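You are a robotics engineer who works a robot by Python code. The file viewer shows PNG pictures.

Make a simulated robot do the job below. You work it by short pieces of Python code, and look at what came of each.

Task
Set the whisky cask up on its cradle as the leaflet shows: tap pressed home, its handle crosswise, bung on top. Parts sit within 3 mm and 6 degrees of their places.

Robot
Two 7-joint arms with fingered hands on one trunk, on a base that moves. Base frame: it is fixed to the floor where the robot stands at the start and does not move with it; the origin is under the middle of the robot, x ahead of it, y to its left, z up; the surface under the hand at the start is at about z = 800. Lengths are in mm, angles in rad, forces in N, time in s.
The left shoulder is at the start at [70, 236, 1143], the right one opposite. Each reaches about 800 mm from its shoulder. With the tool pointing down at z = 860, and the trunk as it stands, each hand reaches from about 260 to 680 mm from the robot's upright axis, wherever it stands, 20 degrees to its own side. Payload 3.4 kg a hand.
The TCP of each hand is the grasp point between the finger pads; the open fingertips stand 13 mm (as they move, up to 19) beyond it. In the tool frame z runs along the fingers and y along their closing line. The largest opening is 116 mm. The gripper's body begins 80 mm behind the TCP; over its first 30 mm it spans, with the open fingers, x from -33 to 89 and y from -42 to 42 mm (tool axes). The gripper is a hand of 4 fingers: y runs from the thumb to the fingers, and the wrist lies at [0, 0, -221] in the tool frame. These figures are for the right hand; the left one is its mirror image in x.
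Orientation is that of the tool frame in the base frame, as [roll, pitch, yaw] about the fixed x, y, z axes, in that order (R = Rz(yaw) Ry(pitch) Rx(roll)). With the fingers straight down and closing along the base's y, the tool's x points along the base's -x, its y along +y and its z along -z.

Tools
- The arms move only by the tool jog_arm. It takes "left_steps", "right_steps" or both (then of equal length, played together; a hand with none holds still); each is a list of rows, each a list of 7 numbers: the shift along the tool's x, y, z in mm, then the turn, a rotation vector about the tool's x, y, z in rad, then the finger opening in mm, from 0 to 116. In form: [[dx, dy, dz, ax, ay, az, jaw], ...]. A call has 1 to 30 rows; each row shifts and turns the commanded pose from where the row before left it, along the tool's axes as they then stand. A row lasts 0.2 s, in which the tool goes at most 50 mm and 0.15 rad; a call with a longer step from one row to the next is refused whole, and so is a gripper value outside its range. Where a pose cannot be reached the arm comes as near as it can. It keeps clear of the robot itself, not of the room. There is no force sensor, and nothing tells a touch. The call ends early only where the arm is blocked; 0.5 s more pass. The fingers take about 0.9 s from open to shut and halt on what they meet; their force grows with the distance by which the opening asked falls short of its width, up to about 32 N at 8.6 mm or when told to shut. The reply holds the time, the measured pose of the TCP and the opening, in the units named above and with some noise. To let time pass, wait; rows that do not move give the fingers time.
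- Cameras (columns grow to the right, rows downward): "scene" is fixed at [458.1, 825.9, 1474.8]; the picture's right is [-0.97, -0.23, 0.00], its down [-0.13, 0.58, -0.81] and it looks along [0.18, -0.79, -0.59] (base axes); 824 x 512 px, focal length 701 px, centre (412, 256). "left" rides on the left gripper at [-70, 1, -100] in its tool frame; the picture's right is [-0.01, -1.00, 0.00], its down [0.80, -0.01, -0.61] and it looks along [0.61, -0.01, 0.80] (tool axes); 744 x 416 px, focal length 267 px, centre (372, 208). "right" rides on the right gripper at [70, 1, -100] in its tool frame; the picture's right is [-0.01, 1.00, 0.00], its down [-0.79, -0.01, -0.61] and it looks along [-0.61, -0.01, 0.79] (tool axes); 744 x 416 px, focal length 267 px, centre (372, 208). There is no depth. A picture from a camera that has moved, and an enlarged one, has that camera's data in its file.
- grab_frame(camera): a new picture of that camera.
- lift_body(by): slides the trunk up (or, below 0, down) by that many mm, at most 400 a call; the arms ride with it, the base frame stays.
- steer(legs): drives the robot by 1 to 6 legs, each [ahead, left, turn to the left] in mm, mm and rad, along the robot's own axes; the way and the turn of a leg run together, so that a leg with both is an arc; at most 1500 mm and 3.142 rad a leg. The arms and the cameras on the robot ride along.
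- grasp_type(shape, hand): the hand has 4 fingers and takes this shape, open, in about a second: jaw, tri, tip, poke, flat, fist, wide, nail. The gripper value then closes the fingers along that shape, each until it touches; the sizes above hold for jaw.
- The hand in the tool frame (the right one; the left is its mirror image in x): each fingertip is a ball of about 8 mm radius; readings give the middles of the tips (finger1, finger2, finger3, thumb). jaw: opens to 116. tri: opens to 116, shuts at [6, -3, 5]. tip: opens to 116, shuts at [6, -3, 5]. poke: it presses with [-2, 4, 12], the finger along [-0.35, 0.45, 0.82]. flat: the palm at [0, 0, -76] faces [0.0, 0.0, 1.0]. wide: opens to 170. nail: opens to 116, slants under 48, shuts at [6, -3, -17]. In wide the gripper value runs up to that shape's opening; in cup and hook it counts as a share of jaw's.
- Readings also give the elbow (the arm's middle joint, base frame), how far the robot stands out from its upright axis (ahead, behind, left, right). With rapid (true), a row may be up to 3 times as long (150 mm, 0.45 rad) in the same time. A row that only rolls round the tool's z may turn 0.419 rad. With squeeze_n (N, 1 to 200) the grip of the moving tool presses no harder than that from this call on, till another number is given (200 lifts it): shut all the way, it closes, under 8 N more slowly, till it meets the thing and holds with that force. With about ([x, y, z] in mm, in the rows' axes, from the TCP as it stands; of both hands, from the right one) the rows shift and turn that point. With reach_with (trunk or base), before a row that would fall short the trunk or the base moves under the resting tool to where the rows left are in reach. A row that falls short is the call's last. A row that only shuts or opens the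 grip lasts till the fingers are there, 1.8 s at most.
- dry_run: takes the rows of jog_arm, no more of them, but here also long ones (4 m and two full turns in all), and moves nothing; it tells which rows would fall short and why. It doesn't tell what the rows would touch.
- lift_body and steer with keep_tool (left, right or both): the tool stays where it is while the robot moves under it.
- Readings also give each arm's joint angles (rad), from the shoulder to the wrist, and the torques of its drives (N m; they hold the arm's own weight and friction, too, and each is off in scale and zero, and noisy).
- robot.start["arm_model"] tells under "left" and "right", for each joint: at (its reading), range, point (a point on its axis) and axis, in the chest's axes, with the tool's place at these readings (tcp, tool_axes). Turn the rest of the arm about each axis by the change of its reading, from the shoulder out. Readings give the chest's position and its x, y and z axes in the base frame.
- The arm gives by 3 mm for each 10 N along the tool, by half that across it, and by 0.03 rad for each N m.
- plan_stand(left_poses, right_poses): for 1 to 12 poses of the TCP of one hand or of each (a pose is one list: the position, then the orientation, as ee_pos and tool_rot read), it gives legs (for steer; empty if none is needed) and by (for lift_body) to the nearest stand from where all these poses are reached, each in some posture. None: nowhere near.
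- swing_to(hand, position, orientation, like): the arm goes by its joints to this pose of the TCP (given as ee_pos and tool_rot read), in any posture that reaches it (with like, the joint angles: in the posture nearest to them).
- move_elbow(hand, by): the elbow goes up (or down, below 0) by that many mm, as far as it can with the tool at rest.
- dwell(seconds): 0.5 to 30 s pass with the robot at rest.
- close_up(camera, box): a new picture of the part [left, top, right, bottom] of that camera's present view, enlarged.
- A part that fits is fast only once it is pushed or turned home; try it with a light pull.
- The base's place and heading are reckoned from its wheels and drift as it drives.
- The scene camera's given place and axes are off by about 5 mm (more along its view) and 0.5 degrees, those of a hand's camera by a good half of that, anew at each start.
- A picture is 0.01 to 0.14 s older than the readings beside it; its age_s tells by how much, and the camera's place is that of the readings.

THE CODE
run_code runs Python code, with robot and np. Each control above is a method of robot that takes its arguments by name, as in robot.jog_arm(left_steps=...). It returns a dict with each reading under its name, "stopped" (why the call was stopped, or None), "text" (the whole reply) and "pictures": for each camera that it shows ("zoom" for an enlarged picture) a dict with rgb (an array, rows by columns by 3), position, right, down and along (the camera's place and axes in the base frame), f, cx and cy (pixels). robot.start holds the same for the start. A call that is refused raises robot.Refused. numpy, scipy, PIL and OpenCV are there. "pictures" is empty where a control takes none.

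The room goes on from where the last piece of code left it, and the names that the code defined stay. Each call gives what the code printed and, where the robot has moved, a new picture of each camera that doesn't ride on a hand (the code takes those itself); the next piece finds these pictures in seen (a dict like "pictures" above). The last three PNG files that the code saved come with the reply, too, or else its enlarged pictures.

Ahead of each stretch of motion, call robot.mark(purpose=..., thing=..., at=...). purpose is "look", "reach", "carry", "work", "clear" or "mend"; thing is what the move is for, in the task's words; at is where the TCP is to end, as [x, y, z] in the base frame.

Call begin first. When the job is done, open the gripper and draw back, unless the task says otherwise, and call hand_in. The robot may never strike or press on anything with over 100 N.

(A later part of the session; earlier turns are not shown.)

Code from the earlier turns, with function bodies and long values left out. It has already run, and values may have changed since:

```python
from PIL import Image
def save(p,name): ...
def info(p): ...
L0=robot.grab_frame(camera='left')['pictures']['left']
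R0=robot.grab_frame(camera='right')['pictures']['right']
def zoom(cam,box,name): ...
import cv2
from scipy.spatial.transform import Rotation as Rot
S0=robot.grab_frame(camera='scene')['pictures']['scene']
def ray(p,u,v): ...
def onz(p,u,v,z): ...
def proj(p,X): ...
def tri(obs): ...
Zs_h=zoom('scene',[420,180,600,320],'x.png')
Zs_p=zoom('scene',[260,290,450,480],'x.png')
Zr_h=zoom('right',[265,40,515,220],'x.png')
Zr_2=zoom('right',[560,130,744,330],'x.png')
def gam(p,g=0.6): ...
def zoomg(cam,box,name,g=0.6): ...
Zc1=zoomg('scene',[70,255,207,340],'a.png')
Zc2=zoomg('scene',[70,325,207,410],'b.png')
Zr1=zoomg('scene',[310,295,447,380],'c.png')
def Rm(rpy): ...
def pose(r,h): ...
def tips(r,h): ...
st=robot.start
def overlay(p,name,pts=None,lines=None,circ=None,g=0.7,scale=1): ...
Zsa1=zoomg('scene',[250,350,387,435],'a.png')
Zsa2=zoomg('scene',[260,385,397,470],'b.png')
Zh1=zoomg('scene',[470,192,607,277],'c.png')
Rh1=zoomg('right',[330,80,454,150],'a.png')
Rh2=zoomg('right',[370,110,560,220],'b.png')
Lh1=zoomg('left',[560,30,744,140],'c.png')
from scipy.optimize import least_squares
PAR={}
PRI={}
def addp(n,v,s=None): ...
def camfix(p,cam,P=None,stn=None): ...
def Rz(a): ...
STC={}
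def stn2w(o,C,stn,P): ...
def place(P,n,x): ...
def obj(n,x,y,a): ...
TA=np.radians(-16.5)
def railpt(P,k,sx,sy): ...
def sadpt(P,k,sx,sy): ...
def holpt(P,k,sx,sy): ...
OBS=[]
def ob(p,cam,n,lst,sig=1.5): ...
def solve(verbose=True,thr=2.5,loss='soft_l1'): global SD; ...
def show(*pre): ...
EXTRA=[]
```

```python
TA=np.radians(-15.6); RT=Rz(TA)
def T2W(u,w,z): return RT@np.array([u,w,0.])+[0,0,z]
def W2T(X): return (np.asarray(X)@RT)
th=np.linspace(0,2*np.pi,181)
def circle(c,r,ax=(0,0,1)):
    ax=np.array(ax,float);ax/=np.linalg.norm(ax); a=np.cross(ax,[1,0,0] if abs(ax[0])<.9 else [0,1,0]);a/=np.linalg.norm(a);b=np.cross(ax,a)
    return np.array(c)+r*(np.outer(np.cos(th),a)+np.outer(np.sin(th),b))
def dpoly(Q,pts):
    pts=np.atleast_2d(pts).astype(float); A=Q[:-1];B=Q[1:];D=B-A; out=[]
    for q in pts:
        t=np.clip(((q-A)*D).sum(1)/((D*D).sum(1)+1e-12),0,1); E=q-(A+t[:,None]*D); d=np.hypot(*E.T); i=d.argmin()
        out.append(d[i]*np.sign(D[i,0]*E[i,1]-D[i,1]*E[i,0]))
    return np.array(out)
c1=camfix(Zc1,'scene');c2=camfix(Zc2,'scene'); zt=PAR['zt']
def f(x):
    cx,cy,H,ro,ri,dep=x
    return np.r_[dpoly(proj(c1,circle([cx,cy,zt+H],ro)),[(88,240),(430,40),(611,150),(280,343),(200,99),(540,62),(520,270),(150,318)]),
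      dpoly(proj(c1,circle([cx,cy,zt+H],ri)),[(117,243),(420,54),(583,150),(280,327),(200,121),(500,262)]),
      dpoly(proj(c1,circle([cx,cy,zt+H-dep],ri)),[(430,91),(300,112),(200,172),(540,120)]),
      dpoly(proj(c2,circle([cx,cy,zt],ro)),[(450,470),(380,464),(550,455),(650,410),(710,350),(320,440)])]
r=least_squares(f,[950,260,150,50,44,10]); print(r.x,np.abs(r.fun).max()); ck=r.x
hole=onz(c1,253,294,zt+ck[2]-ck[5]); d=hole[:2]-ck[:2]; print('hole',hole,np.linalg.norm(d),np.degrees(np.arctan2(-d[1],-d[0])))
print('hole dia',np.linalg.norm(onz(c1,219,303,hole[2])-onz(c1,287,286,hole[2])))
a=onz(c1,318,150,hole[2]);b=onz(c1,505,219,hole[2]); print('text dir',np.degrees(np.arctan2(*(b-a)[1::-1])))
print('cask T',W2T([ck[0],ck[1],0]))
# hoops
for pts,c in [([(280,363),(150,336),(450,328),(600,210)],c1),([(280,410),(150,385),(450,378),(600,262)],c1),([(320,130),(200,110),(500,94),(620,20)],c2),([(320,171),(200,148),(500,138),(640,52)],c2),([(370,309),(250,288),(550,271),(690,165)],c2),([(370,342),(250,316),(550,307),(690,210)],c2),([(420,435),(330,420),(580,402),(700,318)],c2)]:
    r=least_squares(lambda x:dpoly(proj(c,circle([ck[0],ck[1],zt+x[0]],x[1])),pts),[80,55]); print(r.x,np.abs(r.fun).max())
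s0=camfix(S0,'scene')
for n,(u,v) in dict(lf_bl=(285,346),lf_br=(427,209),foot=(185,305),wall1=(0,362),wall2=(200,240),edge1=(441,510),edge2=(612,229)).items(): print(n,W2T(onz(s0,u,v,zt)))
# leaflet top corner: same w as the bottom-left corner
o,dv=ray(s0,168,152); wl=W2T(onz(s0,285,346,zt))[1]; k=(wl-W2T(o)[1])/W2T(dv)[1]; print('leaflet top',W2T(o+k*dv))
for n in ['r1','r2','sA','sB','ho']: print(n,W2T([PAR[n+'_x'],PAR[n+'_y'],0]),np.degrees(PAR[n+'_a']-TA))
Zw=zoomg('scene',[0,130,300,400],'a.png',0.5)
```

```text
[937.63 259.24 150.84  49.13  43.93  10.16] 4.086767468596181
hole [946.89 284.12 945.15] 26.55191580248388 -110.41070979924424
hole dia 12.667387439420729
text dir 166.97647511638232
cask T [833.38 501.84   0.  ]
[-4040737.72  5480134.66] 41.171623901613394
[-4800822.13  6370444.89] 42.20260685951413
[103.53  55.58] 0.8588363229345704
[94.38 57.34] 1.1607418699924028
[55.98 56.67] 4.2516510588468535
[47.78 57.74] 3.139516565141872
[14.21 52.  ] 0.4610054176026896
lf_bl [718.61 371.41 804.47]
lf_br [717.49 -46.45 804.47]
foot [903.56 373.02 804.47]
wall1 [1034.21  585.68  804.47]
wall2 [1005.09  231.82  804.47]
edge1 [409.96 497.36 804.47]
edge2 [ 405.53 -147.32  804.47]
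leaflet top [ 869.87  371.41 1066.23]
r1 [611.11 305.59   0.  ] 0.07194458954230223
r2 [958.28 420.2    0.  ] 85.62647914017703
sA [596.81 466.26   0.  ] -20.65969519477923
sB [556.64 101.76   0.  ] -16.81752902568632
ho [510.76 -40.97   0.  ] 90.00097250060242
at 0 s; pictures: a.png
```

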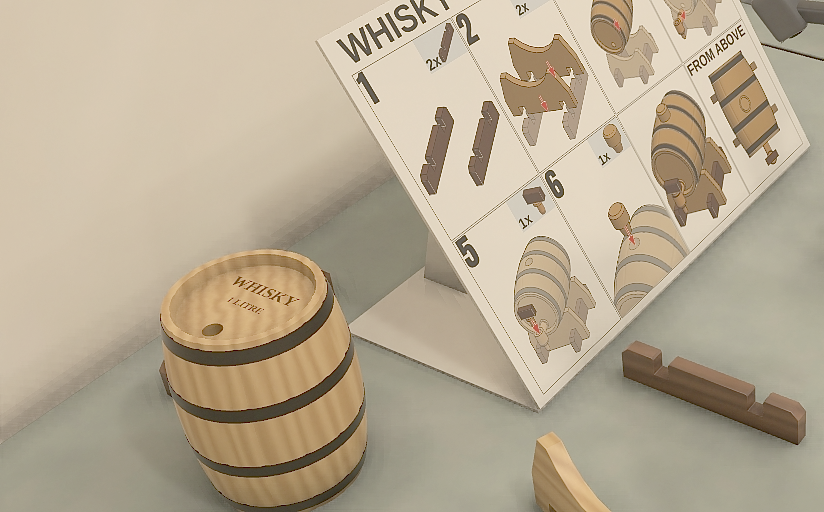

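```python
zw=camfix(Zw,'scene'); l0=camfix(L0,'left'); r0=camfix(R0,'right')
for q in [(0,442),(80,382),(160,320),(350,203),(385,180)]: print('wall',W2T(onz(zw,*q,zt)))
print('wall R',W2T(onz(r0,280,318,zt)),W2T(onz(r0,255,314,zt)))
print('seam right',W2T(onz(r0,207,0,zt)),W2T(onz(r0,224,210,zt)))
print('seam left',W2T(onz(r0,636,322,zt)),W2T(onz(r0,743,257,zt)))
print('edge L',W2T(onz(l0,55,0,zt)),W2T(onz(l0,743,199,zt)),'edge R',W2T(onz(r0,370,0,zt)),W2T(onz(r0,743,127,zt)))
for q in [(531,492),(546,460),(634,284),(695,160)]: print('leg',W2T(onz(s0,*q,0)))
for h in (200,300,400): print('base',h,[onz(l0,*q,h) for q in [(432,124),(379,170),(493,165),(400,224),(435,199)]])
Zl=zoomg('left',[330,100,560,416],'a.png',0.7)
Zs=zoomg('scene',[440,200,824,512],'b.png',0.7)
Zl2=zoomg('right',[0,150,330,416],'c.png',0.7)
```

```text
wall [1032.34  587.06  804.47]
wall [1037.84  516.8   804.47]
wall [1046.05  436.58  804.47]
wall [1034.17  238.08  804.47]
wall [1033.34  193.93  804.47]
wall R [1045.86 -108.02  804.47] [1043.6  -165.82  804.47]
seam right [ 453.7  -216.13  804.47] [ 737.28 -216.58  804.47]
seam left [838.96 729.42 804.47] [598.86 733.41 804.47]
edge L [403.54 729.31 804.47] [ 415.3  -274.98  804.47] edge R [409.92 -53.71 804.47] [409.61 461.61 804.47]
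leg [ 472.62 -162.23    0.  ]
leg [ 474.15 -271.99    0.  ]
leg [  469.39 -1124.34     0.  ]
leg [  467.45 -2172.37     0.  ]
base 200 [array([234.86,  26.44, 200.  ]), array([ 41.48, 217.76, 200.  ]), array([  67.15, -246.15,  200.  ]), array([-250.98,  110.78,  200.  ]), array([-103.59,  -35.05,  200.  ])]
base 300 [array([270.63,  49.53, 300.  ]), array([ 97.16, 221.16, 300.  ]), array([ 120.18, -195.  ,  300.  ]), array([-165.19,  125.19,  300.  ]), array([-32.98,  -5.64, 300.  ])]
base 400 [array([306.4 ,  72.61, 400.  ]), array([152.84, 224.55, 400.  ]), array([ 173.21, -143.85,  400.  ]), array([-79.41, 139.59, 400.  ]), array([ 37.63,  23.78, 400.  ])]
at 0 s; pictures: a.png, b.png, c.png
```

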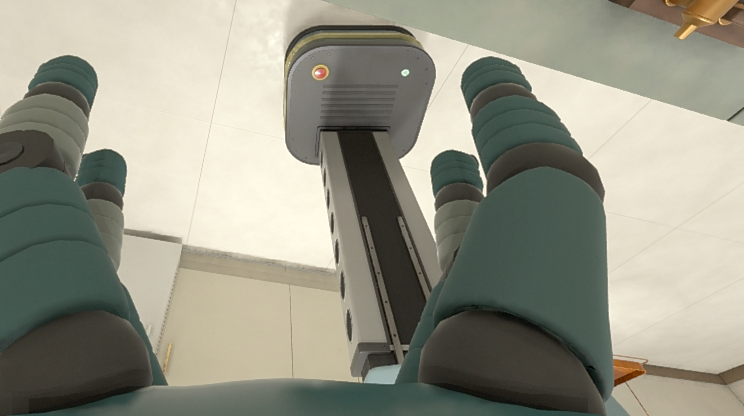

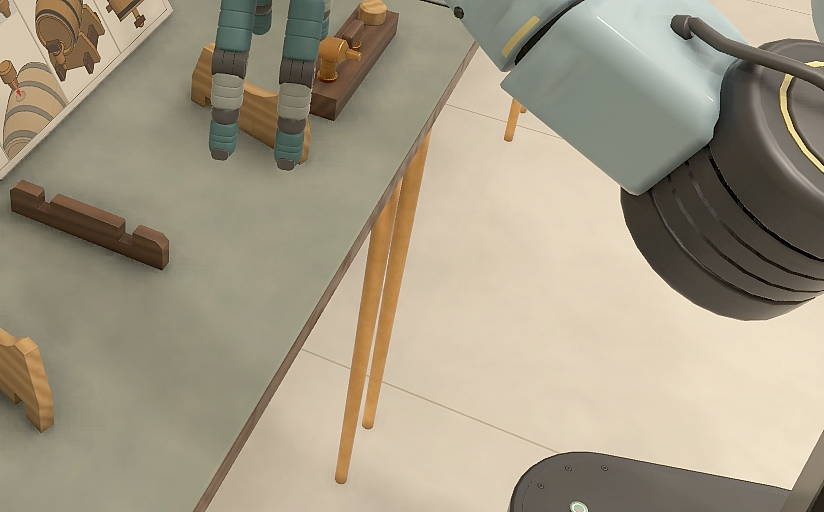

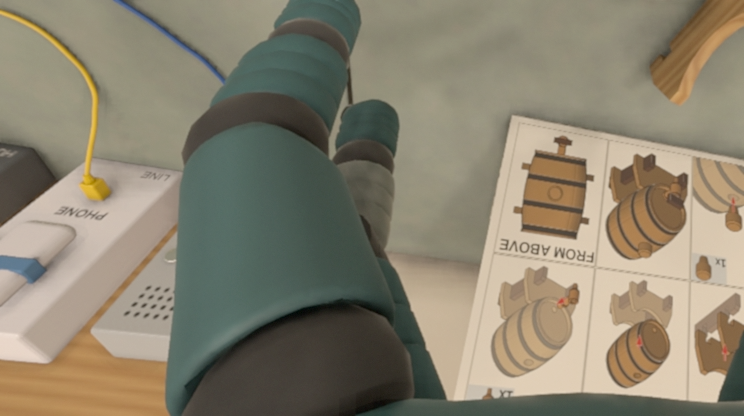

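```python
AM=st['arm_model']
def fk(h,q,full=False):
    m=AM[h]; R=np.eye(3); t=np.zeros(3); pts=[]
    for i in range(7):
        p=np.array(m['point'][i]); a=np.array(m['axis'][i]); a=a/np.linalg.norm(a)
        pts.append(R@p+t)
        Ri=Rot.from_rotvec(a*(q[i]-m['at'][i])).as_matrix()
        t=R@(p-Ri@p)+t; R=R@Ri
    P=R@np.array(m['tcp'])+t; A=R@np.array(m['tool_axes']).T
    return (P,A,pts) if full else (P,A)
def ik(h,P,A,q0,wq=2.0):
    lo,hi=np.array(AM[h]['range']).T
    def f(q):
        p,a=fk(h,q); return np.r_[p-P,300*Rot.from_matrix(a@A.T).as_rotvec(),wq*(q-q0)]
    r=least_squares(f,np.clip(q0,lo+.01,hi-.01),bounds=(lo,hi)); return r.x,np.linalg.norm(r.fun[:6])
def frame(x,z):
    z=np.array(z,float);z/=np.linalg.norm(z);x=np.array(x,float);x-=z*(x@z);x/=np.linalg.norm(x);return np.stack([x,np.cross(z,x),z],1)
def downT(deg,tilt=0):  # table frame; tool x heading in degrees; tilt about tool y
    a=np.radians(deg); return frame([np.cos(a),np.sin(a),0],[0,0,-1])@Rot.from_rotvec([0,np.radians(tilt),0]).as_matrix()
def evalst(u,w,psi,poses,zc=1144):
    Rb=Rz(np.radians(psi)); c=np.array([u,w,zc]); q={h:np.array(AM[h]['at']) for h in AM}
    for n,h,p,A in poses:
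        qq,e=ik(h,Rb.T@(np.array(p)-c),Rb.T@A,q[h]); q[h]=qq; _,_,pts=fk(h,qq,True)
        print(f'{n:8s}{h:6s} err {e:5.1f} q',qq,'elbow',(Rb@pts[3]+c).round(),'wrist',(Rb@pts[5]+c).round())
print('torso',[ (lambda o,d:o+d*(x-o[0])/d[0])(*ray(l0,452,377)) for x in (-80,0,80)])
PA=[('look','left',[850,520,1080],downT(100)),('r2','left',[958,425,822],downT(85.6,-12)),('r2put','left',[611,215.6,822],downT(180,-12)),('sA','left',[597,466,840],downT(159)),('sAput','left',[651,260,840],downT(90)),('cask','left',[833,502,888],downT(90)),
('sB','right',[557,102,840],downT(163)),('sBput','right',[571,260,840],downT(270))]
for s in [(280,400,-30),(300,380,-25),(270,430,-35)]:
    print(s); evalst(*s,PA)
```

```text
torso [array([-80.  ,  67.22, 924.3 ]), array([  0.  ,  89.38, 954.15]), array([ 80.  , 111.55, 983.99])]
(280, 400, -30)
look    left   err   0.0 q [ 1.72  1.25 -1.27  1.68 -1.46  2.01 -1.98] elbow [ 676.  733. 1170.] wrist [ 850.  520. 1301.]
r2      left   err   0.0 q [ 1.25  0.88 -1.38  1.06 -1.55  1.3  -2.55] elbow [ 715.  643. 1088.] wrist [ 961.  471. 1039.]
r2put   left   err   0.1 q [ 0.77  0.21 -1.19  1.88 -2.52  1.97  0.26] elbow [642. 499. 956.] wrist [ 565.  216. 1039.]
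sA      left   err  32.9 q [ 0.6   1.22 -1.01  2.51 -1.99  1.62 -0.22] elbow [ 648.  747. 1057.] wrist [ 628.  443. 1050.]
sAput   left   err   0.0 q [ 1.02  0.52 -1.26  1.93 -2.01  1.74 -1.32] elbow [ 701.  558. 1021.] wrist [ 651.  260. 1061.]
cask    left   err   0.0 q [ 1.04  1.32 -1.09  1.89 -1.7   1.58 -2.08] elbow [ 659.  752. 1110.] wrist [ 833.  502. 1109.]
sB      right  err   0.0 q [ 1.15  0.74 -1.39  2.04 -1.89  1.61  2.6 ] elbow [ 314.  -82. 1059.] wrist [ 557.  102. 1061.]
sBput   right  err   0.0 q [ 1.28  0.27 -1.59  1.94 -1.86  1.58  1.15] elbow [ 423.   -6. 1067.] wrist [ 571.  260. 1061.]
(300, 380, -25)
look    left   err   0.0 q [ 1.7   1.19 -1.24  1.71 -1.45  2.01 -1.98] elbow [ 676.  733. 1170.] wrist [ 850.  520. 1301.]
r2      left   err   0.0 q [ 1.24  0.82 -1.36  1.11 -1.58  1.32 -2.54] elbow [ 716.  646. 1083.] wrist [ 961.  471. 1039.]
r2put   left   err   0.1 q [ 0.72  0.14 -1.22  1.91 -2.58  2.01  0.23] elbow [636. 497. 945.] wrist [ 565.  216. 1039.]
sA      left   err  38.0 q [ 0.5   1.11 -0.93  2.51 -2.04  1.72 -0.27] elbow [ 634.  744. 1029.] wrist [ 633.  440. 1048.]
sAput   left   err   0.0 q [ 0.96  0.44 -1.24  1.96 -2.07  1.81 -1.34] elbow [ 696.  556. 1003.] wrist [ 651.  260. 1061.]
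cask    left   err   0.0 q [ 0.97  1.24 -0.99  1.91 -1.74  1.64 -2.09] elbow [ 657.  751. 1095.] wrist [ 833.  502. 1109.]
sB      right  err   0.0 q [ 1.1   0.88 -1.39  2.22 -1.91  1.6   2.73] elbow [ 340. -112. 1061.] wrist [ 557.  102. 1061.]
sBput   right  err   0.0 q [ 1.27  0.33 -1.61  2.07 -1.88  1.59  1.31] elbow [ 466.  -26. 1064.] wrist [ 571.  260. 1061.]
(270, 430, -35)
look    left   err   0.0 q [ 1.75  1.3  -1.3   1.69 -1.46  2.01 -1.93] elbow [ 685.  740. 1170.] wrist [ 850.  520. 1301.]
r2      left   err   0.0 q [ 1.25  0.94 -1.41  1.07 -1.52  1.28 -2.52] elbow [ 721.  651. 1092.] wrist [ 961.  471. 1039.]
r2put   left   err   0.1 q [ 0.88  0.26 -1.24  1.83 -2.4   1.9   0.35] elbow [662. 498. 979.] wrist [ 565.  216. 1039.]
sA      left   err  28.7 q [ 0.77  1.26 -1.17  2.51 -1.96  1.56 -0.11] elbow [ 673.  744. 1074.] wrist [ 622.  444. 1052.]
sAput   left   err   0.0 q [ 1.12  0.57 -1.34  1.89 -1.94  1.66 -1.27] elbow [ 714.  558. 1043.] wrist [ 651.  260. 1061.]
cask    left   err   0.0 q [ 1.15  1.39 -1.22  1.9  -1.66  1.54 -2.04] elbow [ 671.  760. 1123.] wrist [ 833.  502. 1109.]
sB      right  err   0.0 q [ 1.18  0.64 -1.4   1.87 -1.88  1.6   2.45] elbow [ 289.  -44. 1060.] wrist [ 557.  102. 1061.]
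sBput   right  err   0.0 q [ 1.3   0.23 -1.59  1.84 -1.85  1.57  1.  ] elbow [ 384.   19. 1071.] wrist [ 571.  260. 1061.]
at 0 s; pictures: none, as the robot has not moved
```

```python
rs=[robot.grab_frame(camera='left') for i in range(6)]
print(rs[0].keys())
for r in rs: print(r.get('left_ee_pos'),r.get('left_tool_rot'),r['pictures']['left']['position'],r['pictures']['left']['along'],r.get('robot x, y, heading'))
print(rs[0]['text'])
evalst(270,420,-33,PA,zc=1264)
r=robot.dry_run(left_steps=[[0,0,-10,0,0,0,116]]); print(r['text'])
```

```text
dict_keys(['stopped', 'text', 'taken', 'pictures'])
None None [ 581.6  250.2 1171.8] [-0.61 -0.01 -0.79] None
None None [ 581.6  250.2 1171.8] [-0.61 -0.01 -0.79] None
None None [ 581.6  250.2 1171.8] [-0.61 -0.01 -0.79] None
None None [ 581.6  250.2 1171.8] [-0.61 -0.01 -0.79] None
None None [ 581.6  250.2 1171.8] [-0.61 -0.01 -0.79] None
None None [ 581.6  250.2 1171.8] [-0.61 -0.01 -0.79] None
taken
look    left   err   0.0 q [ 1.4   1.38 -1.27  1.81 -1.57  1.71 -1.96] elbow [ 665.  758. 1259.] wrist [ 850.  520. 1301.]
r2      left   err   0.1 q [ 1.04  0.65 -1.3   0.64 -1.57  1.12 -2.76] elbow [ 705.  591. 1153.] wrist [ 961.  471. 1039.]
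r2put   left   err   0.1 q [ 0.48  0.16 -1.09  1.6  -2.85  1.7   0.07] elbow [ 581.  520. 1028.] wrist [ 565.  216. 1039.]
sA      left   err   0.0 q [ 0.23  1.16 -1.05  2.36 -2.42  1.38 -0.21] elbow [ 623.  759. 1140.] wrist [ 597.  466. 1061.]
sAput   left   err   0.0 q [ 0.78  0.47 -1.28  1.68 -2.26  1.54 -1.45] elbow [ 665.  563. 1089.] wrist [ 651.  260. 1061.]
cask    left   err   0.0 q [ 0.76  1.23 -1.09  1.74 -1.87  1.33 -2.09] elbow [ 665.  743. 1191.] wrist [ 833.  502. 1109.]
sB      right  err   0.0 q [ 1.01  0.61 -1.53  1.71 -2.07  1.36  2.44] elbow [ 297.  -37. 1137.] wrist [ 557.  102. 1061.]
sBput   right  err   0.0 q [ 1.15  0.19 -1.8   1.66 -2.02  1.32  1.  ] elbow [ 391.   29. 1148.] wrist [ 571.  260. 1061.]
every row is in reach
left fingertips at the last pose, as now bent (base frame): [[531.0, 315.0, 1077.0], [493.0, 315.0, 1077.0], [493.0, 183.0, 1077.0], [531.0, 183.0, 1077.0]]
at 0 s; pictures: scene
```

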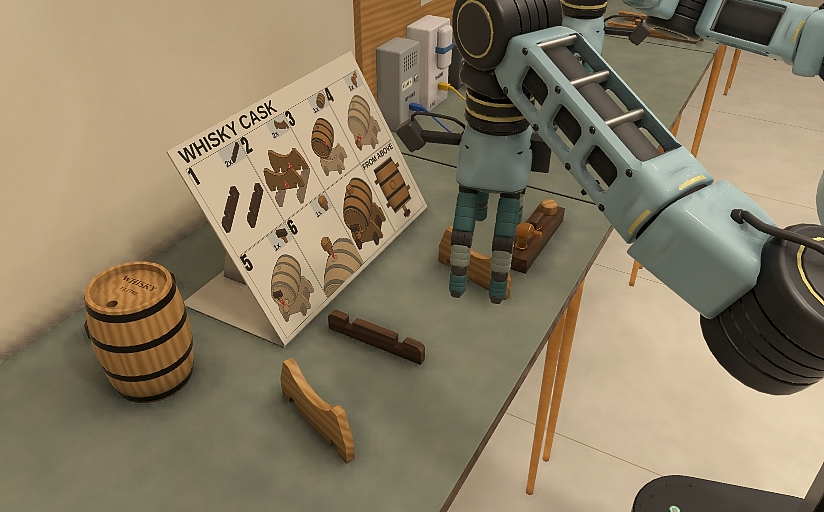

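```python
# rectified leaflet mosaic
A0=T2W(718.6,371.4,804.5); ex=T2W(0,-1,0); ey=T2W(869.9-718.6,0,1066.2-804.5); Hh=np.linalg.norm(ey); ey/=Hh
def rect(x0,x1,y0,y1,s,name):
    c=[A0+ex*x+ey*y for x in (x0,x1) for y in (y0,y1)]; q=proj(s0,np.array(c)); b=[int(q[:,0].min())-2,int(q[:,1].min())-2,int(q[:,0].max())+2,int(q[:,1].max())+2]
    z=camfix(robot.close_up(camera='scene',box=b)['pictures']['zoom'],'scene')
    X,Y=np.meshgrid(np.arange(x0,x1,1/s),np.arange(y1,y0,-1/s)); q=proj(z,A0+X.reshape(-1,1)*ex+Y.reshape(-1,1)*ey).astype(np.float32)
    return cv2.remap(gam(z,0.7),q[:,0].reshape(X.shape),q[:,1].reshape(X.shape),cv2.INTER_CUBIC)
Image.fromarray(np.hstack([rect(205,310,5,140,6,''),rect(305,412,5,140,6,'')])).save('a.png')
Image.fromarray(np.hstack([rect(305,412,135,270,6,''),rect(5,110,5,140,6,'')[:810]])).save('b.png')
Image.fromarray(np.hstack([rect(105,210,135,270,6,''),rect(105,210,5,140,6,'')[:810]])).save('c.png')
```

```text
at 0 s; pictures: a.png, b.png, c.png
```

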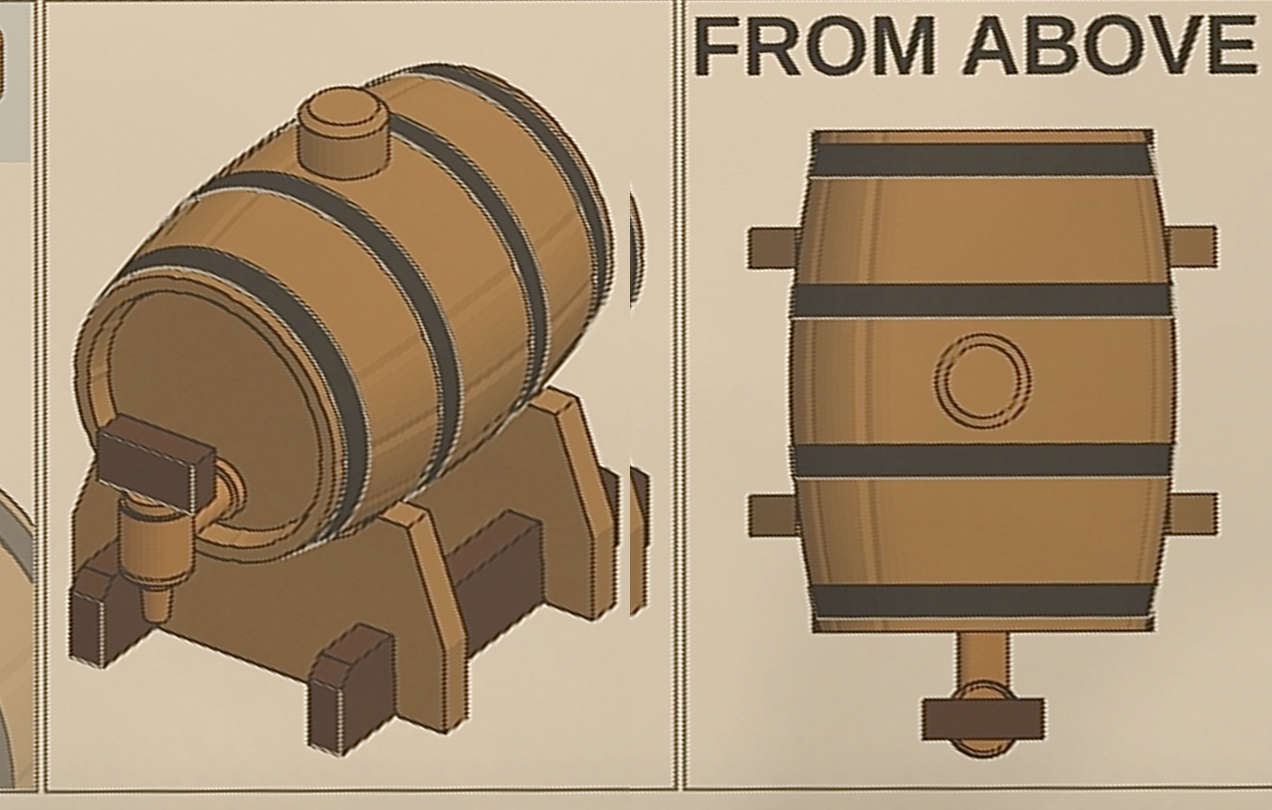

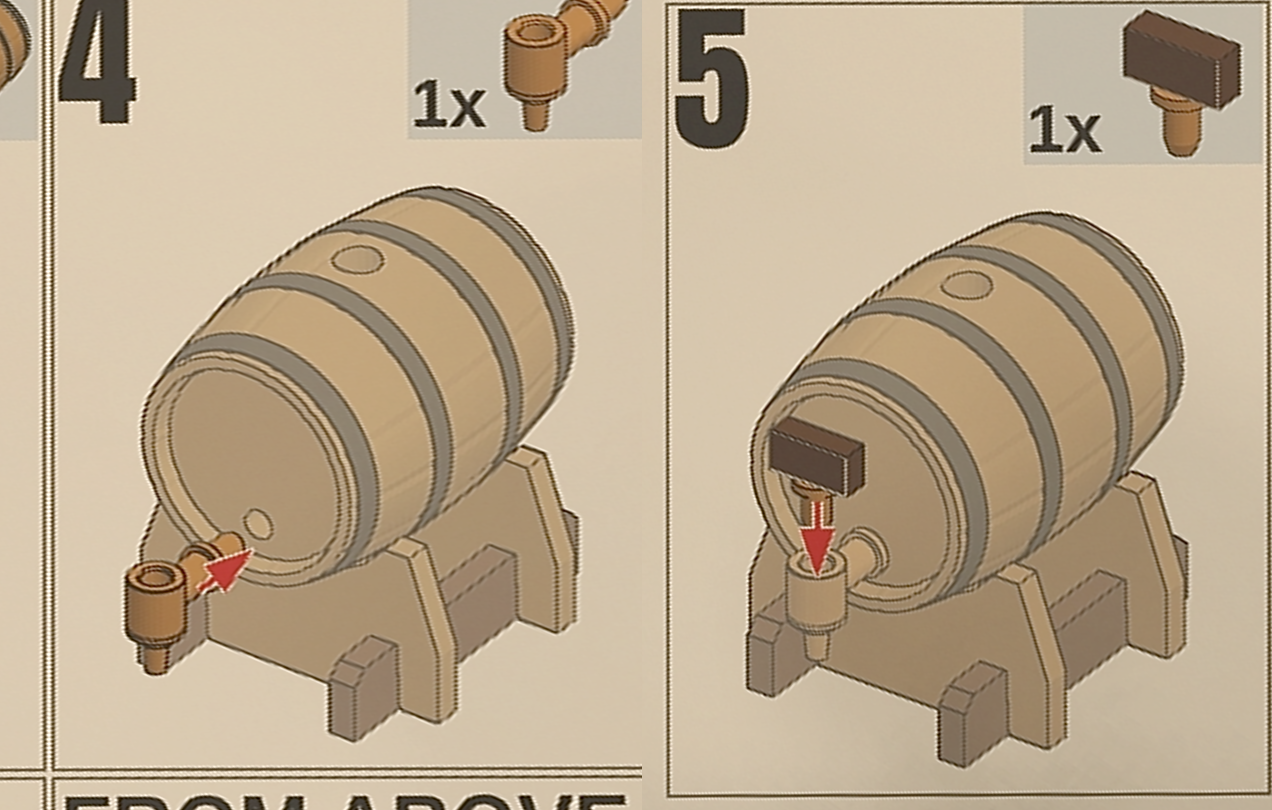

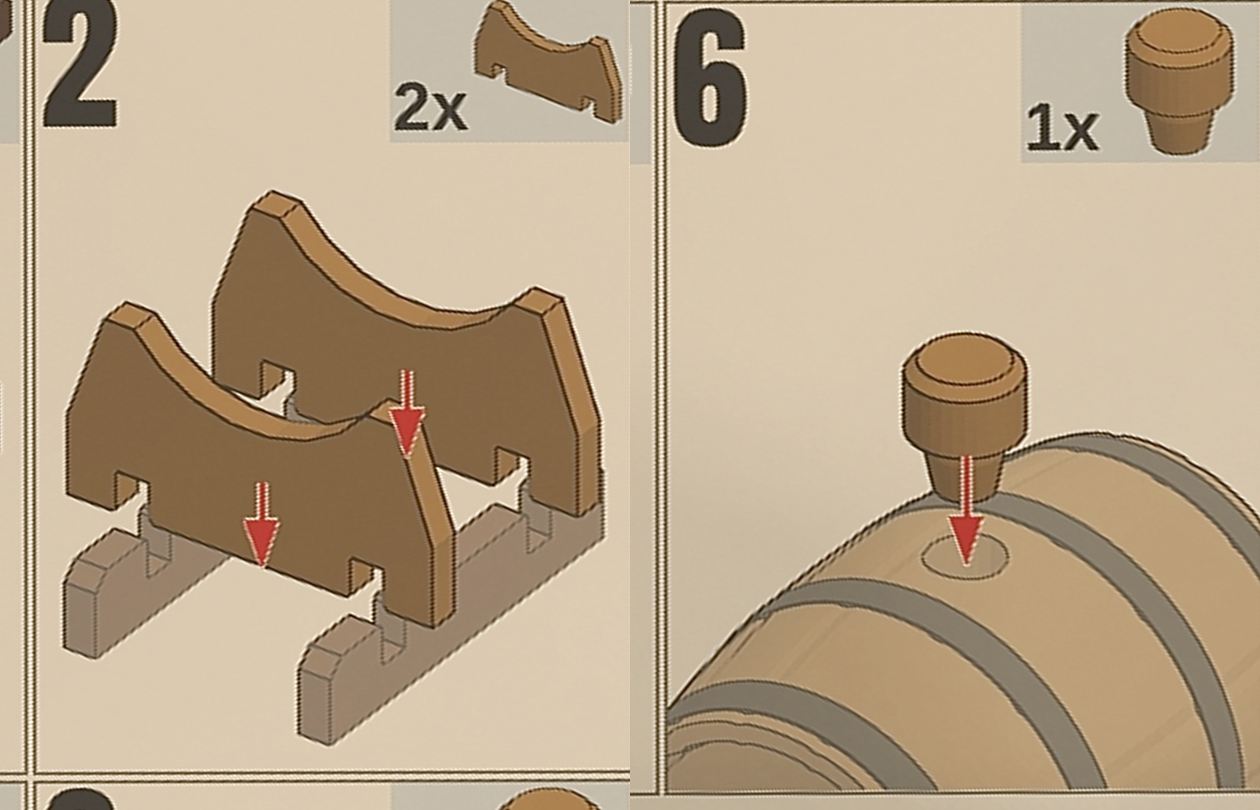

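```python
LAST=dict(st); LOG=[]
def upd(r):
    global LAST
    if 'left_ee_pos' in r: LAST=r; LOG.append({k:v for k,v in r.items() if k!='pictures'})
    if r.get('stopped'): print('STOPPED:',r['stopped'])
    return r
def rep(*hs):
    for h in hs or ('left','right'):
        p,R=pose(LAST,h); print(h,'T',W2T(p),'x',W2T(R[:,0]),'z',W2T(R[:,2]),'grip',LAST[h+'_grip_width'],'q',np.array(LAST[h+'_joint angles']),'elbow',W2T(LAST[h+'_elbow']).round())
    print('t',LAST['t'],'base',LAST['robot x, y, heading'],'chest',LAST['chest position'])
def leg_to(u,w,psi):
    x,y,hd=LAST['robot x, y, heading']; d=Rz(-hd)@(T2W(u,w,0)-[x,y,0]); a=np.radians(psi)+TA-hd
    k=(a/2)/np.sin(a/2) if abs(a)>1e-6 else 1; d=k*Rz(-a/2)@d
    return [float(d[0]),float(d[1]),float(a)]
robot.mark(purpose='reach',thing='second rail',at=T2W(958,425,822).round().tolist())
upd(robot.lift_body(by=120))
lg=leg_to(270,420,-33); print(lg)
r=upd(robot.steer(legs=[lg])); rep(); print(W2T(LAST['robot x, y, heading'][:2]+[0]))
STN=1; STC[1]=T2W(611,260,0); addp('st1_x',0,15);addp('st1_y',0,15);addp('st1_a',0,0.03)
def grab(cam):
    p=robot.grab_frame(camera=cam)['pictures'][cam]; p['stn']=STN; p['cam']=cam; return p
def zm(cam,box,name=None,g=0.6):
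    z=robot.close_up(camera=cam,box=[int(round(b)) for b in box])['pictures']['zoom']; z['stn']=STN; z['cam']=cam
    if name: Image.fromarray(gam(z,g)).save(name)
    return z
L1=grab('left');R1=grab('right');save(L1,'a.png');save(R1,'b.png')
```

```text
[208.57917137680127, 472.97749601503324, -0.8472300164692442]
left T [ 842.65  358.82 1191.7 ] x [-0.84  0.55  0.  ] z [-0.  0. -1.] grip 115.8 q [ 1.62  0.77 -1.16  1.48 -1.57  2.01 -0.85] elbow [ 736.  617. 1283.]
right T [ 570.84   45.69 1174.7 ] x [-0.84  0.55  0.  ] z [-0.  0. -1.] grip 115.9 q [ 1.53  0.69 -1.1   1.77 -1.52  2.01  2.66] elbow [ 313.  -60. 1265.]
t 5.9 base [384.9, 338.6, -0.848] chest [384.7, 336.8, 1262.4]
[279.67 429.63   0.  ]
at 6 s; pictures: scene, a.png, b.png
```

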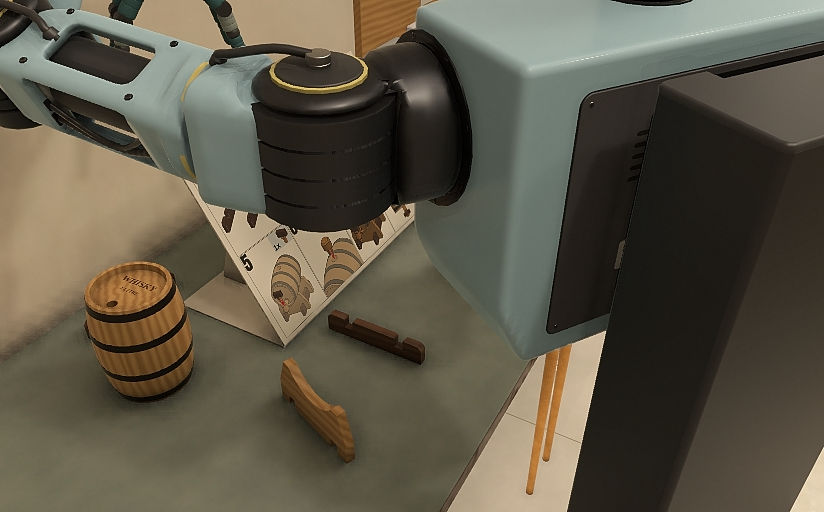

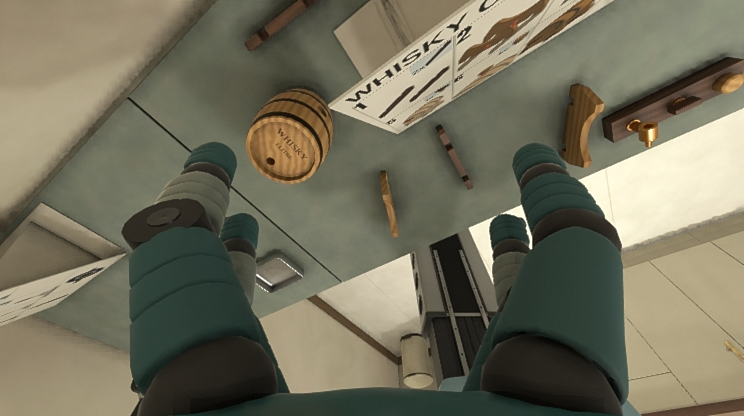

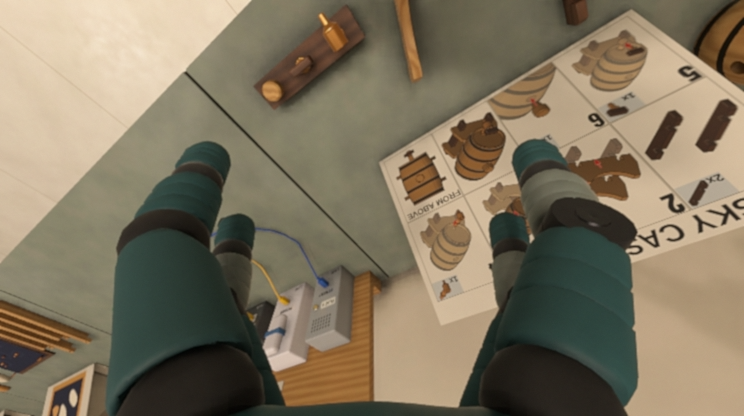

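```python
for r_,pL,pR in [(st,L0,R0),(LAST,L1,R1)]:
    for h,pp in (('left',pL),('right',pR)):
        p,R=pose(r_,h); print(h,R.T@(np.array(pp['position'])-p),(R.T@np.array(pp['along'])).round(4).tolist(),(R.T@np.array(pp['right'])).round(4).tolist())
from scipy.ndimage import map_coordinates, gaussian_filter1d
from matplotlib.path import Path as MPath
```

```text
left [ -68.5     0.4  -100.44] [0.6051, -0.0062, 0.7961] [-0.0099, -1.0, -0.0002]
right [ 70.9    1.07 -99.43] [-0.6073, -0.0082, 0.7945] [-0.0112, 1.0, 0.0019]
left [ -68.52    0.45 -100.77] [0.604, -0.0075, 0.797] [-0.0101, -0.9999, -0.0019]
right [ 70.84   3.24 -98.66] [-0.607, -0.004, 0.7947] [-0.0054, 1.0, 0.001]
Traceback (most recent call last):
  File "code17", line 6, in <module>
    from matplotlib.path import Path as MPath
ModuleNotFoundError: No module named 'matplotlib'
at 6 s; pictures: none, as the robot has not moved
```

```python
def camC(p):
    C=np.array([p['right'],p['down'],p['along']],float).T; U,_,Vt=np.linalg.svd(C); return U@Vt
for pL,pR in [(L0,R0),(L1,R1)]:
    print(camC(pL).T@(np.array(pR['position'])-pL['position']),(Rot.from_matrix(camC(pL).T@camC(pR)).as_rotvec()).round(4).tolist())
for r_ in [st]+LOG:
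    pl,Rl=pose(r_,'left');pr,Rr=pose(r_,'right'); print(Rl.T@(pr-pl),Rot.from_matrix(Rl.T@Rr).as_rotvec().round(4).tolist(),r_['left_ee_pos'],r_['left_tool_rot'],r_['right_ee_pos'],r_['right_tool_rot'])
print([grab('left')['position'] for i in range(3)],L1['position'],L1['right'],L1['along'])
```

```text
[407.49 148.96 136.61] [-0.0008, 1.8935, -2.4816]
[405.84 147.66 137.01] [0.0014, 1.8947, -2.4853]
[  57.71 -409.96   17.46] [-0.0012, -0.001, -0.001] [512.9, 249.7, 1071.5] [-3.141, -0.002, -3.141] [455.4, -160.3, 1054.4] [3.141, -0.001, -3.14]
[  57.71 -410.74   19.37] [-0.0022, -0.001, -0.001] [513.7, 250.1, 1191.1] [-3.14, -0.002, -3.141] [456.2, -160.7, 1172.5] [3.141, -0.001, -3.14]
[  56.79 -410.74   16.98] [-0.0, -0.002, 0.001] [908.1, 119.0, 1191.7] [3.141, -0.004, 2.292] [562.1, -109.5, 1174.7] [3.141, -0.002, 2.291]
[array([ 953.9,   67.5, 1292.2]), array([ 953.9,   67.5, 1292.2]), array([ 953.9,   67.5, 1292.2])] [ 953.9   67.5 1292.2] [-0.74 -0.67  0.  ] [-0.41  0.45 -0.79]
at 6 s; pictures: none, as the robot has not moved
```

```python
from scipy.ndimage import map_coordinates, gaussian_filter1d, gaussian_filter
VIEWS={}
def viewof(p):
    key=(p['cam'],)+tuple(np.round(p['position'],1))
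    for n,v in VIEWS.items():
        if v['key']==key: return n
    n='v%d'%len(VIEWS); VIEWS[n]=dict(key=key,cam=p['cam'],stn=p.get('stn',0),o=np.array(p['position'],float),C=camC(p))
    if p['cam']!='scene':
        for i in range(3): addp(f'{n}_t{i}',0,0.55); addp(f'{n}_r{i}',0,0.0014)
    return n
def rv(r):
    x,y,z=r; a=(x*x+y*y+z*z)**.5; K=np.array([[0,-z,y],[z,0,-x],[-y,x,0]])
    return np.eye(3)+K+0.5*K@K if a<1e-4 else np.eye(3)+np.sin(a)/a*K+(1-np.cos(a))/a/a*K@K
def vpose(n,P):
    v=VIEWS[n]; cam=v['cam']; t=np.array([P[f'{cam}_t{i}'] for i in range(3)]); r=np.array([P[f'{cam}_r{i}'] for i in range(3)])
    if cam!='scene': t=t+[P[f'{n}_t{i}'] for i in range(3)]; r=r+[P[f'{n}_r{i}'] for i in range(3)]
    o=v['o']+v['C']@t; C=v['C']@rv(r)
    if cam!='scene' and v['stn']: o,C=stn2w(o,C,v['stn'],P)
    return o,C
def cf(p,P=None):
    o,C=vpose(viewof(p),PAR if P is None else P); q=dict(p); q.update(position=o,right=C[:,0],down=C[:,1],along=C[:,2]); return q
addp('rrb',0.6,0.4);addp('srb',0.6,0.4);addp('hrb',0.0,0.2);addp('sR',56,5)
def poly(t,P):
    if t=='r':
        L,T,H,c,nw,nz,b=[P[q] for q in 'rL rT rH rc rnw rnz rb'.split()]
        h=[(L/2,0),(L/2,H-b),(L/2-b,H),(c+nw/2,H),(c+nw/2,nz),(c-nw/2,nz),(c-nw/2,H)]
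    elif t=='s':
        L,T,H,h1,a1,a2,c,nw,nz,R=[P[q] for q in 'sL sT sH sh1 sa1 sa2 sc snw snz sR'.split()]
        h=[(c-nw/2,0),(c-nw/2,nz),(c+nw/2,nz),(c+nw/2,0),(L/2,0),(L/2,h1),(a1,H),(a2,H)]
        a0=np.arcsin(a2/R); h+=[(R*np.sin(a),H+R*np.cos(a0)-R*np.cos(a)) for a in a0*np.array([.75,.5,.25,.02])]
    else:
        T=P['hW']; h=[(P['hL']/2,0),(P['hL']/2,P['hH'])]
    return np.array(h+[(-x,z) for x,z in h[::-1]]),T
def geom(t,P):
    Q,T=poly(t,P); n=len(Q); D=np.roll(Q,-1,0)-Q; N=np.c_[D[:,1],0*D[:,0],-D[:,0]]; N/=np.linalg.norm(N,axis=1)[:,None]
    Vp=np.c_[Q[:,0],np.full(n,T/2),Q[:,1]]; Vm=Vp*[1,-1,1]; Y=np.tile([0,1.,0],(n,1)); Nm=np.roll(N,1,0)
    A=np.r_[Vp,Vm,Vm];B=np.r_[np.roll(Vp,-1,0),np.roll(Vm,-1,0),Vp];N1=np.r_[N,N,Nm];N2=np.r_[Y,-Y,N]
    cvx=np.r_[np.ones(2*n),np.cross(Nm,N)[:,1]<0]>0
    return A,B,N1,N2,cvx
OPOSE={}
def opose(n,P):
    if n in OPOSE: return OPOSE[n](P)
    return np.array([P[n+'_x'],P[n+'_y'],P['zt']]),Rz(P[n+'_a'])
def inside(Q,x,z):
    c=np.zeros(len(x),bool)
    for (x1,z1),(x2,z2) in zip(Q,np.roll(Q,-1,0)):
        if z1!=z2: c^=((z1>z)!=(z2>z))&(x<(x2-x1)*(z-z1)/(z2-z1)+x1)
    return c
def hidden(X,o,objs):
    hid=np.zeros(len(X),bool); s=np.r_[np.arange(0.7,20,0.7),np.arange(20,200,2.)]
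    d=o-X; d/=np.linalg.norm(d,axis=1)[:,None]; Y=(X[:,None]+d[:,None]*s[None,:,None]).reshape(-1,3)
    for n in objs:
        t,R=opose(n,PAR); Q,T=poly(n[0],PAR); Z=(Y-t)@R; m=(np.abs(Z[:,1])<T/2-.05)&(np.abs(Z[:,0])<100)&(Z[:,2]<80)&(Z[:,2]>0)
        ins=np.zeros(len(Z),bool); ins[m]=inside(Q,Z[m,0],Z[m,2]); hid|=ins.reshape(len(X),-1).any(1)
    return hid
def visedges(p,n,others=(),step=4):
    q=cf(p); o=q['position']; t,R=opose(n,PAR); A,B,N1,N2,cvx=geom(n[0],PAR); H,W=np.shape(p['rgb'])[:2]; out=[]; npl=len(A)//3
    for e in range(len(A)):
        a=t+R@A[e];b=t+R@B[e]; v=o-(a+b)/2; v/=np.linalg.norm(v); f1=(R@N1[e])@v; f2=(R@N2[e])@v
        if max(f1,f2)<=0: continue
        if min((a-o)@q['along'],(b-o)@q['along'])<10: continue
        pa,pb=proj(q,[a,b]); L=np.linalg.norm(pb-pa); k=int(min(L/step,150))
        if k<2: continue
        Lm=np.linalg.norm(b-a); s=np.linspace(min(.3,1.2/Lm),1-min(.3,1.2/Lm),k); X=a+s[:,None]*(b-a); U=proj(q,X)
        ok=(U[:,0]>4)&(U[:,0]<W-4)&(U[:,1]>4)&(U[:,1]<H-4)
        if ok.sum()<2: continue
        ok&=~hidden(X,o,[n]+list(others))
        arc=n[0]=='s' and (7<=e%npl<=15 if e<2*npl else 8<=e%npl<=15)
        if ok.sum()>=2: out.append(dict(e=e,U=U[ok],X=X[ok],sil=min(f1,f2)<0,f=(f1,f2),d=(pb-pa)/L,arc=arc,cvx=cvx[e]))
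    return out
def drawm(p,objs,name,g=0.6,meas=None):
    im=np.ascontiguousarray(gam(p,g))
    for n in objs:
        for E in visedges(p,n,[m for m in objs if m!=n],step=5):
            for u in E['U']: cv2.circle(im,(int((u[0]-.5)*16),int((u[1]-.5)*16)),12,(0,255,255),-1,cv2.LINE_AA,4)
    for u in (meas if meas is not None else []): cv2.circle(im,(int((u[0]-.5)*16),int((u[1]-.5)*16)),14,(255,0,0),-1,cv2.LINE_AA,4)
    if name: Image.fromarray(im).save(name)
    return im
def boxof(cam,objs,m=8,p=None):
    q=cf(grab(cam) if p is None else p); X=[]
    for n in objs:
        t,R=opose(n,PAR); X.append(t+geom(n[0],PAR)[0]@R.T)
    U=proj(q,np.concatenate(X)); H,W=np.shape(q['rgb'])[:2]
    return [max(0,U[:,0].min()-m),max(0,U[:,1].min()-m),min(W,U[:,0].max()+m),min(H,U[:,1].max()+m)]
for p_,c_ in [(S0,'scene'),(Zr1,'scene'),(Zsa1,'scene'),(Zsa2,'scene'),(Zh1,'scene'),(Zs_h,'scene'),(Zs_p,'scene'),(Zc1,'scene'),(Zc2,'scene'),(L0,'left'),(Lh1,'left'),(R0,'right'),(Rh1,'right'),(Rh2,'right'),(Zr_h,'right'),(Zr_2,'right')]: p_['cam']=c_; p_['stn']=0
Z1={n:zm('left',boxof('left',[n],12)) for n in ['r1','r2','sA','sB','ho']}
Z1R={n:zm('right',boxof('right',[n],12)) for n in ['sB','ho']}
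ims=[drawm(Z1[n],[n],None) for n in ['r1','r2','sA','sB']]
Image.fromarray(np.vstack([np.hstack(ims[:2]),np.hstack(ims[2:])])).save('a.png')
Image.fromarray(np.vstack([np.hstack([drawm(Z1['ho'],['ho'],None),drawm(Z1R['ho'],['ho'],None)]),np.hstack([drawm(Z1R['sB'],['sB'],None),drawm(L1,['r1','r2','sA','sB','ho'],None)])])).save('b.png')
drawm(Zr1,['r1'],'c.png');
```

```text
at 6 s; pictures: a.png, b.png, c.png
```

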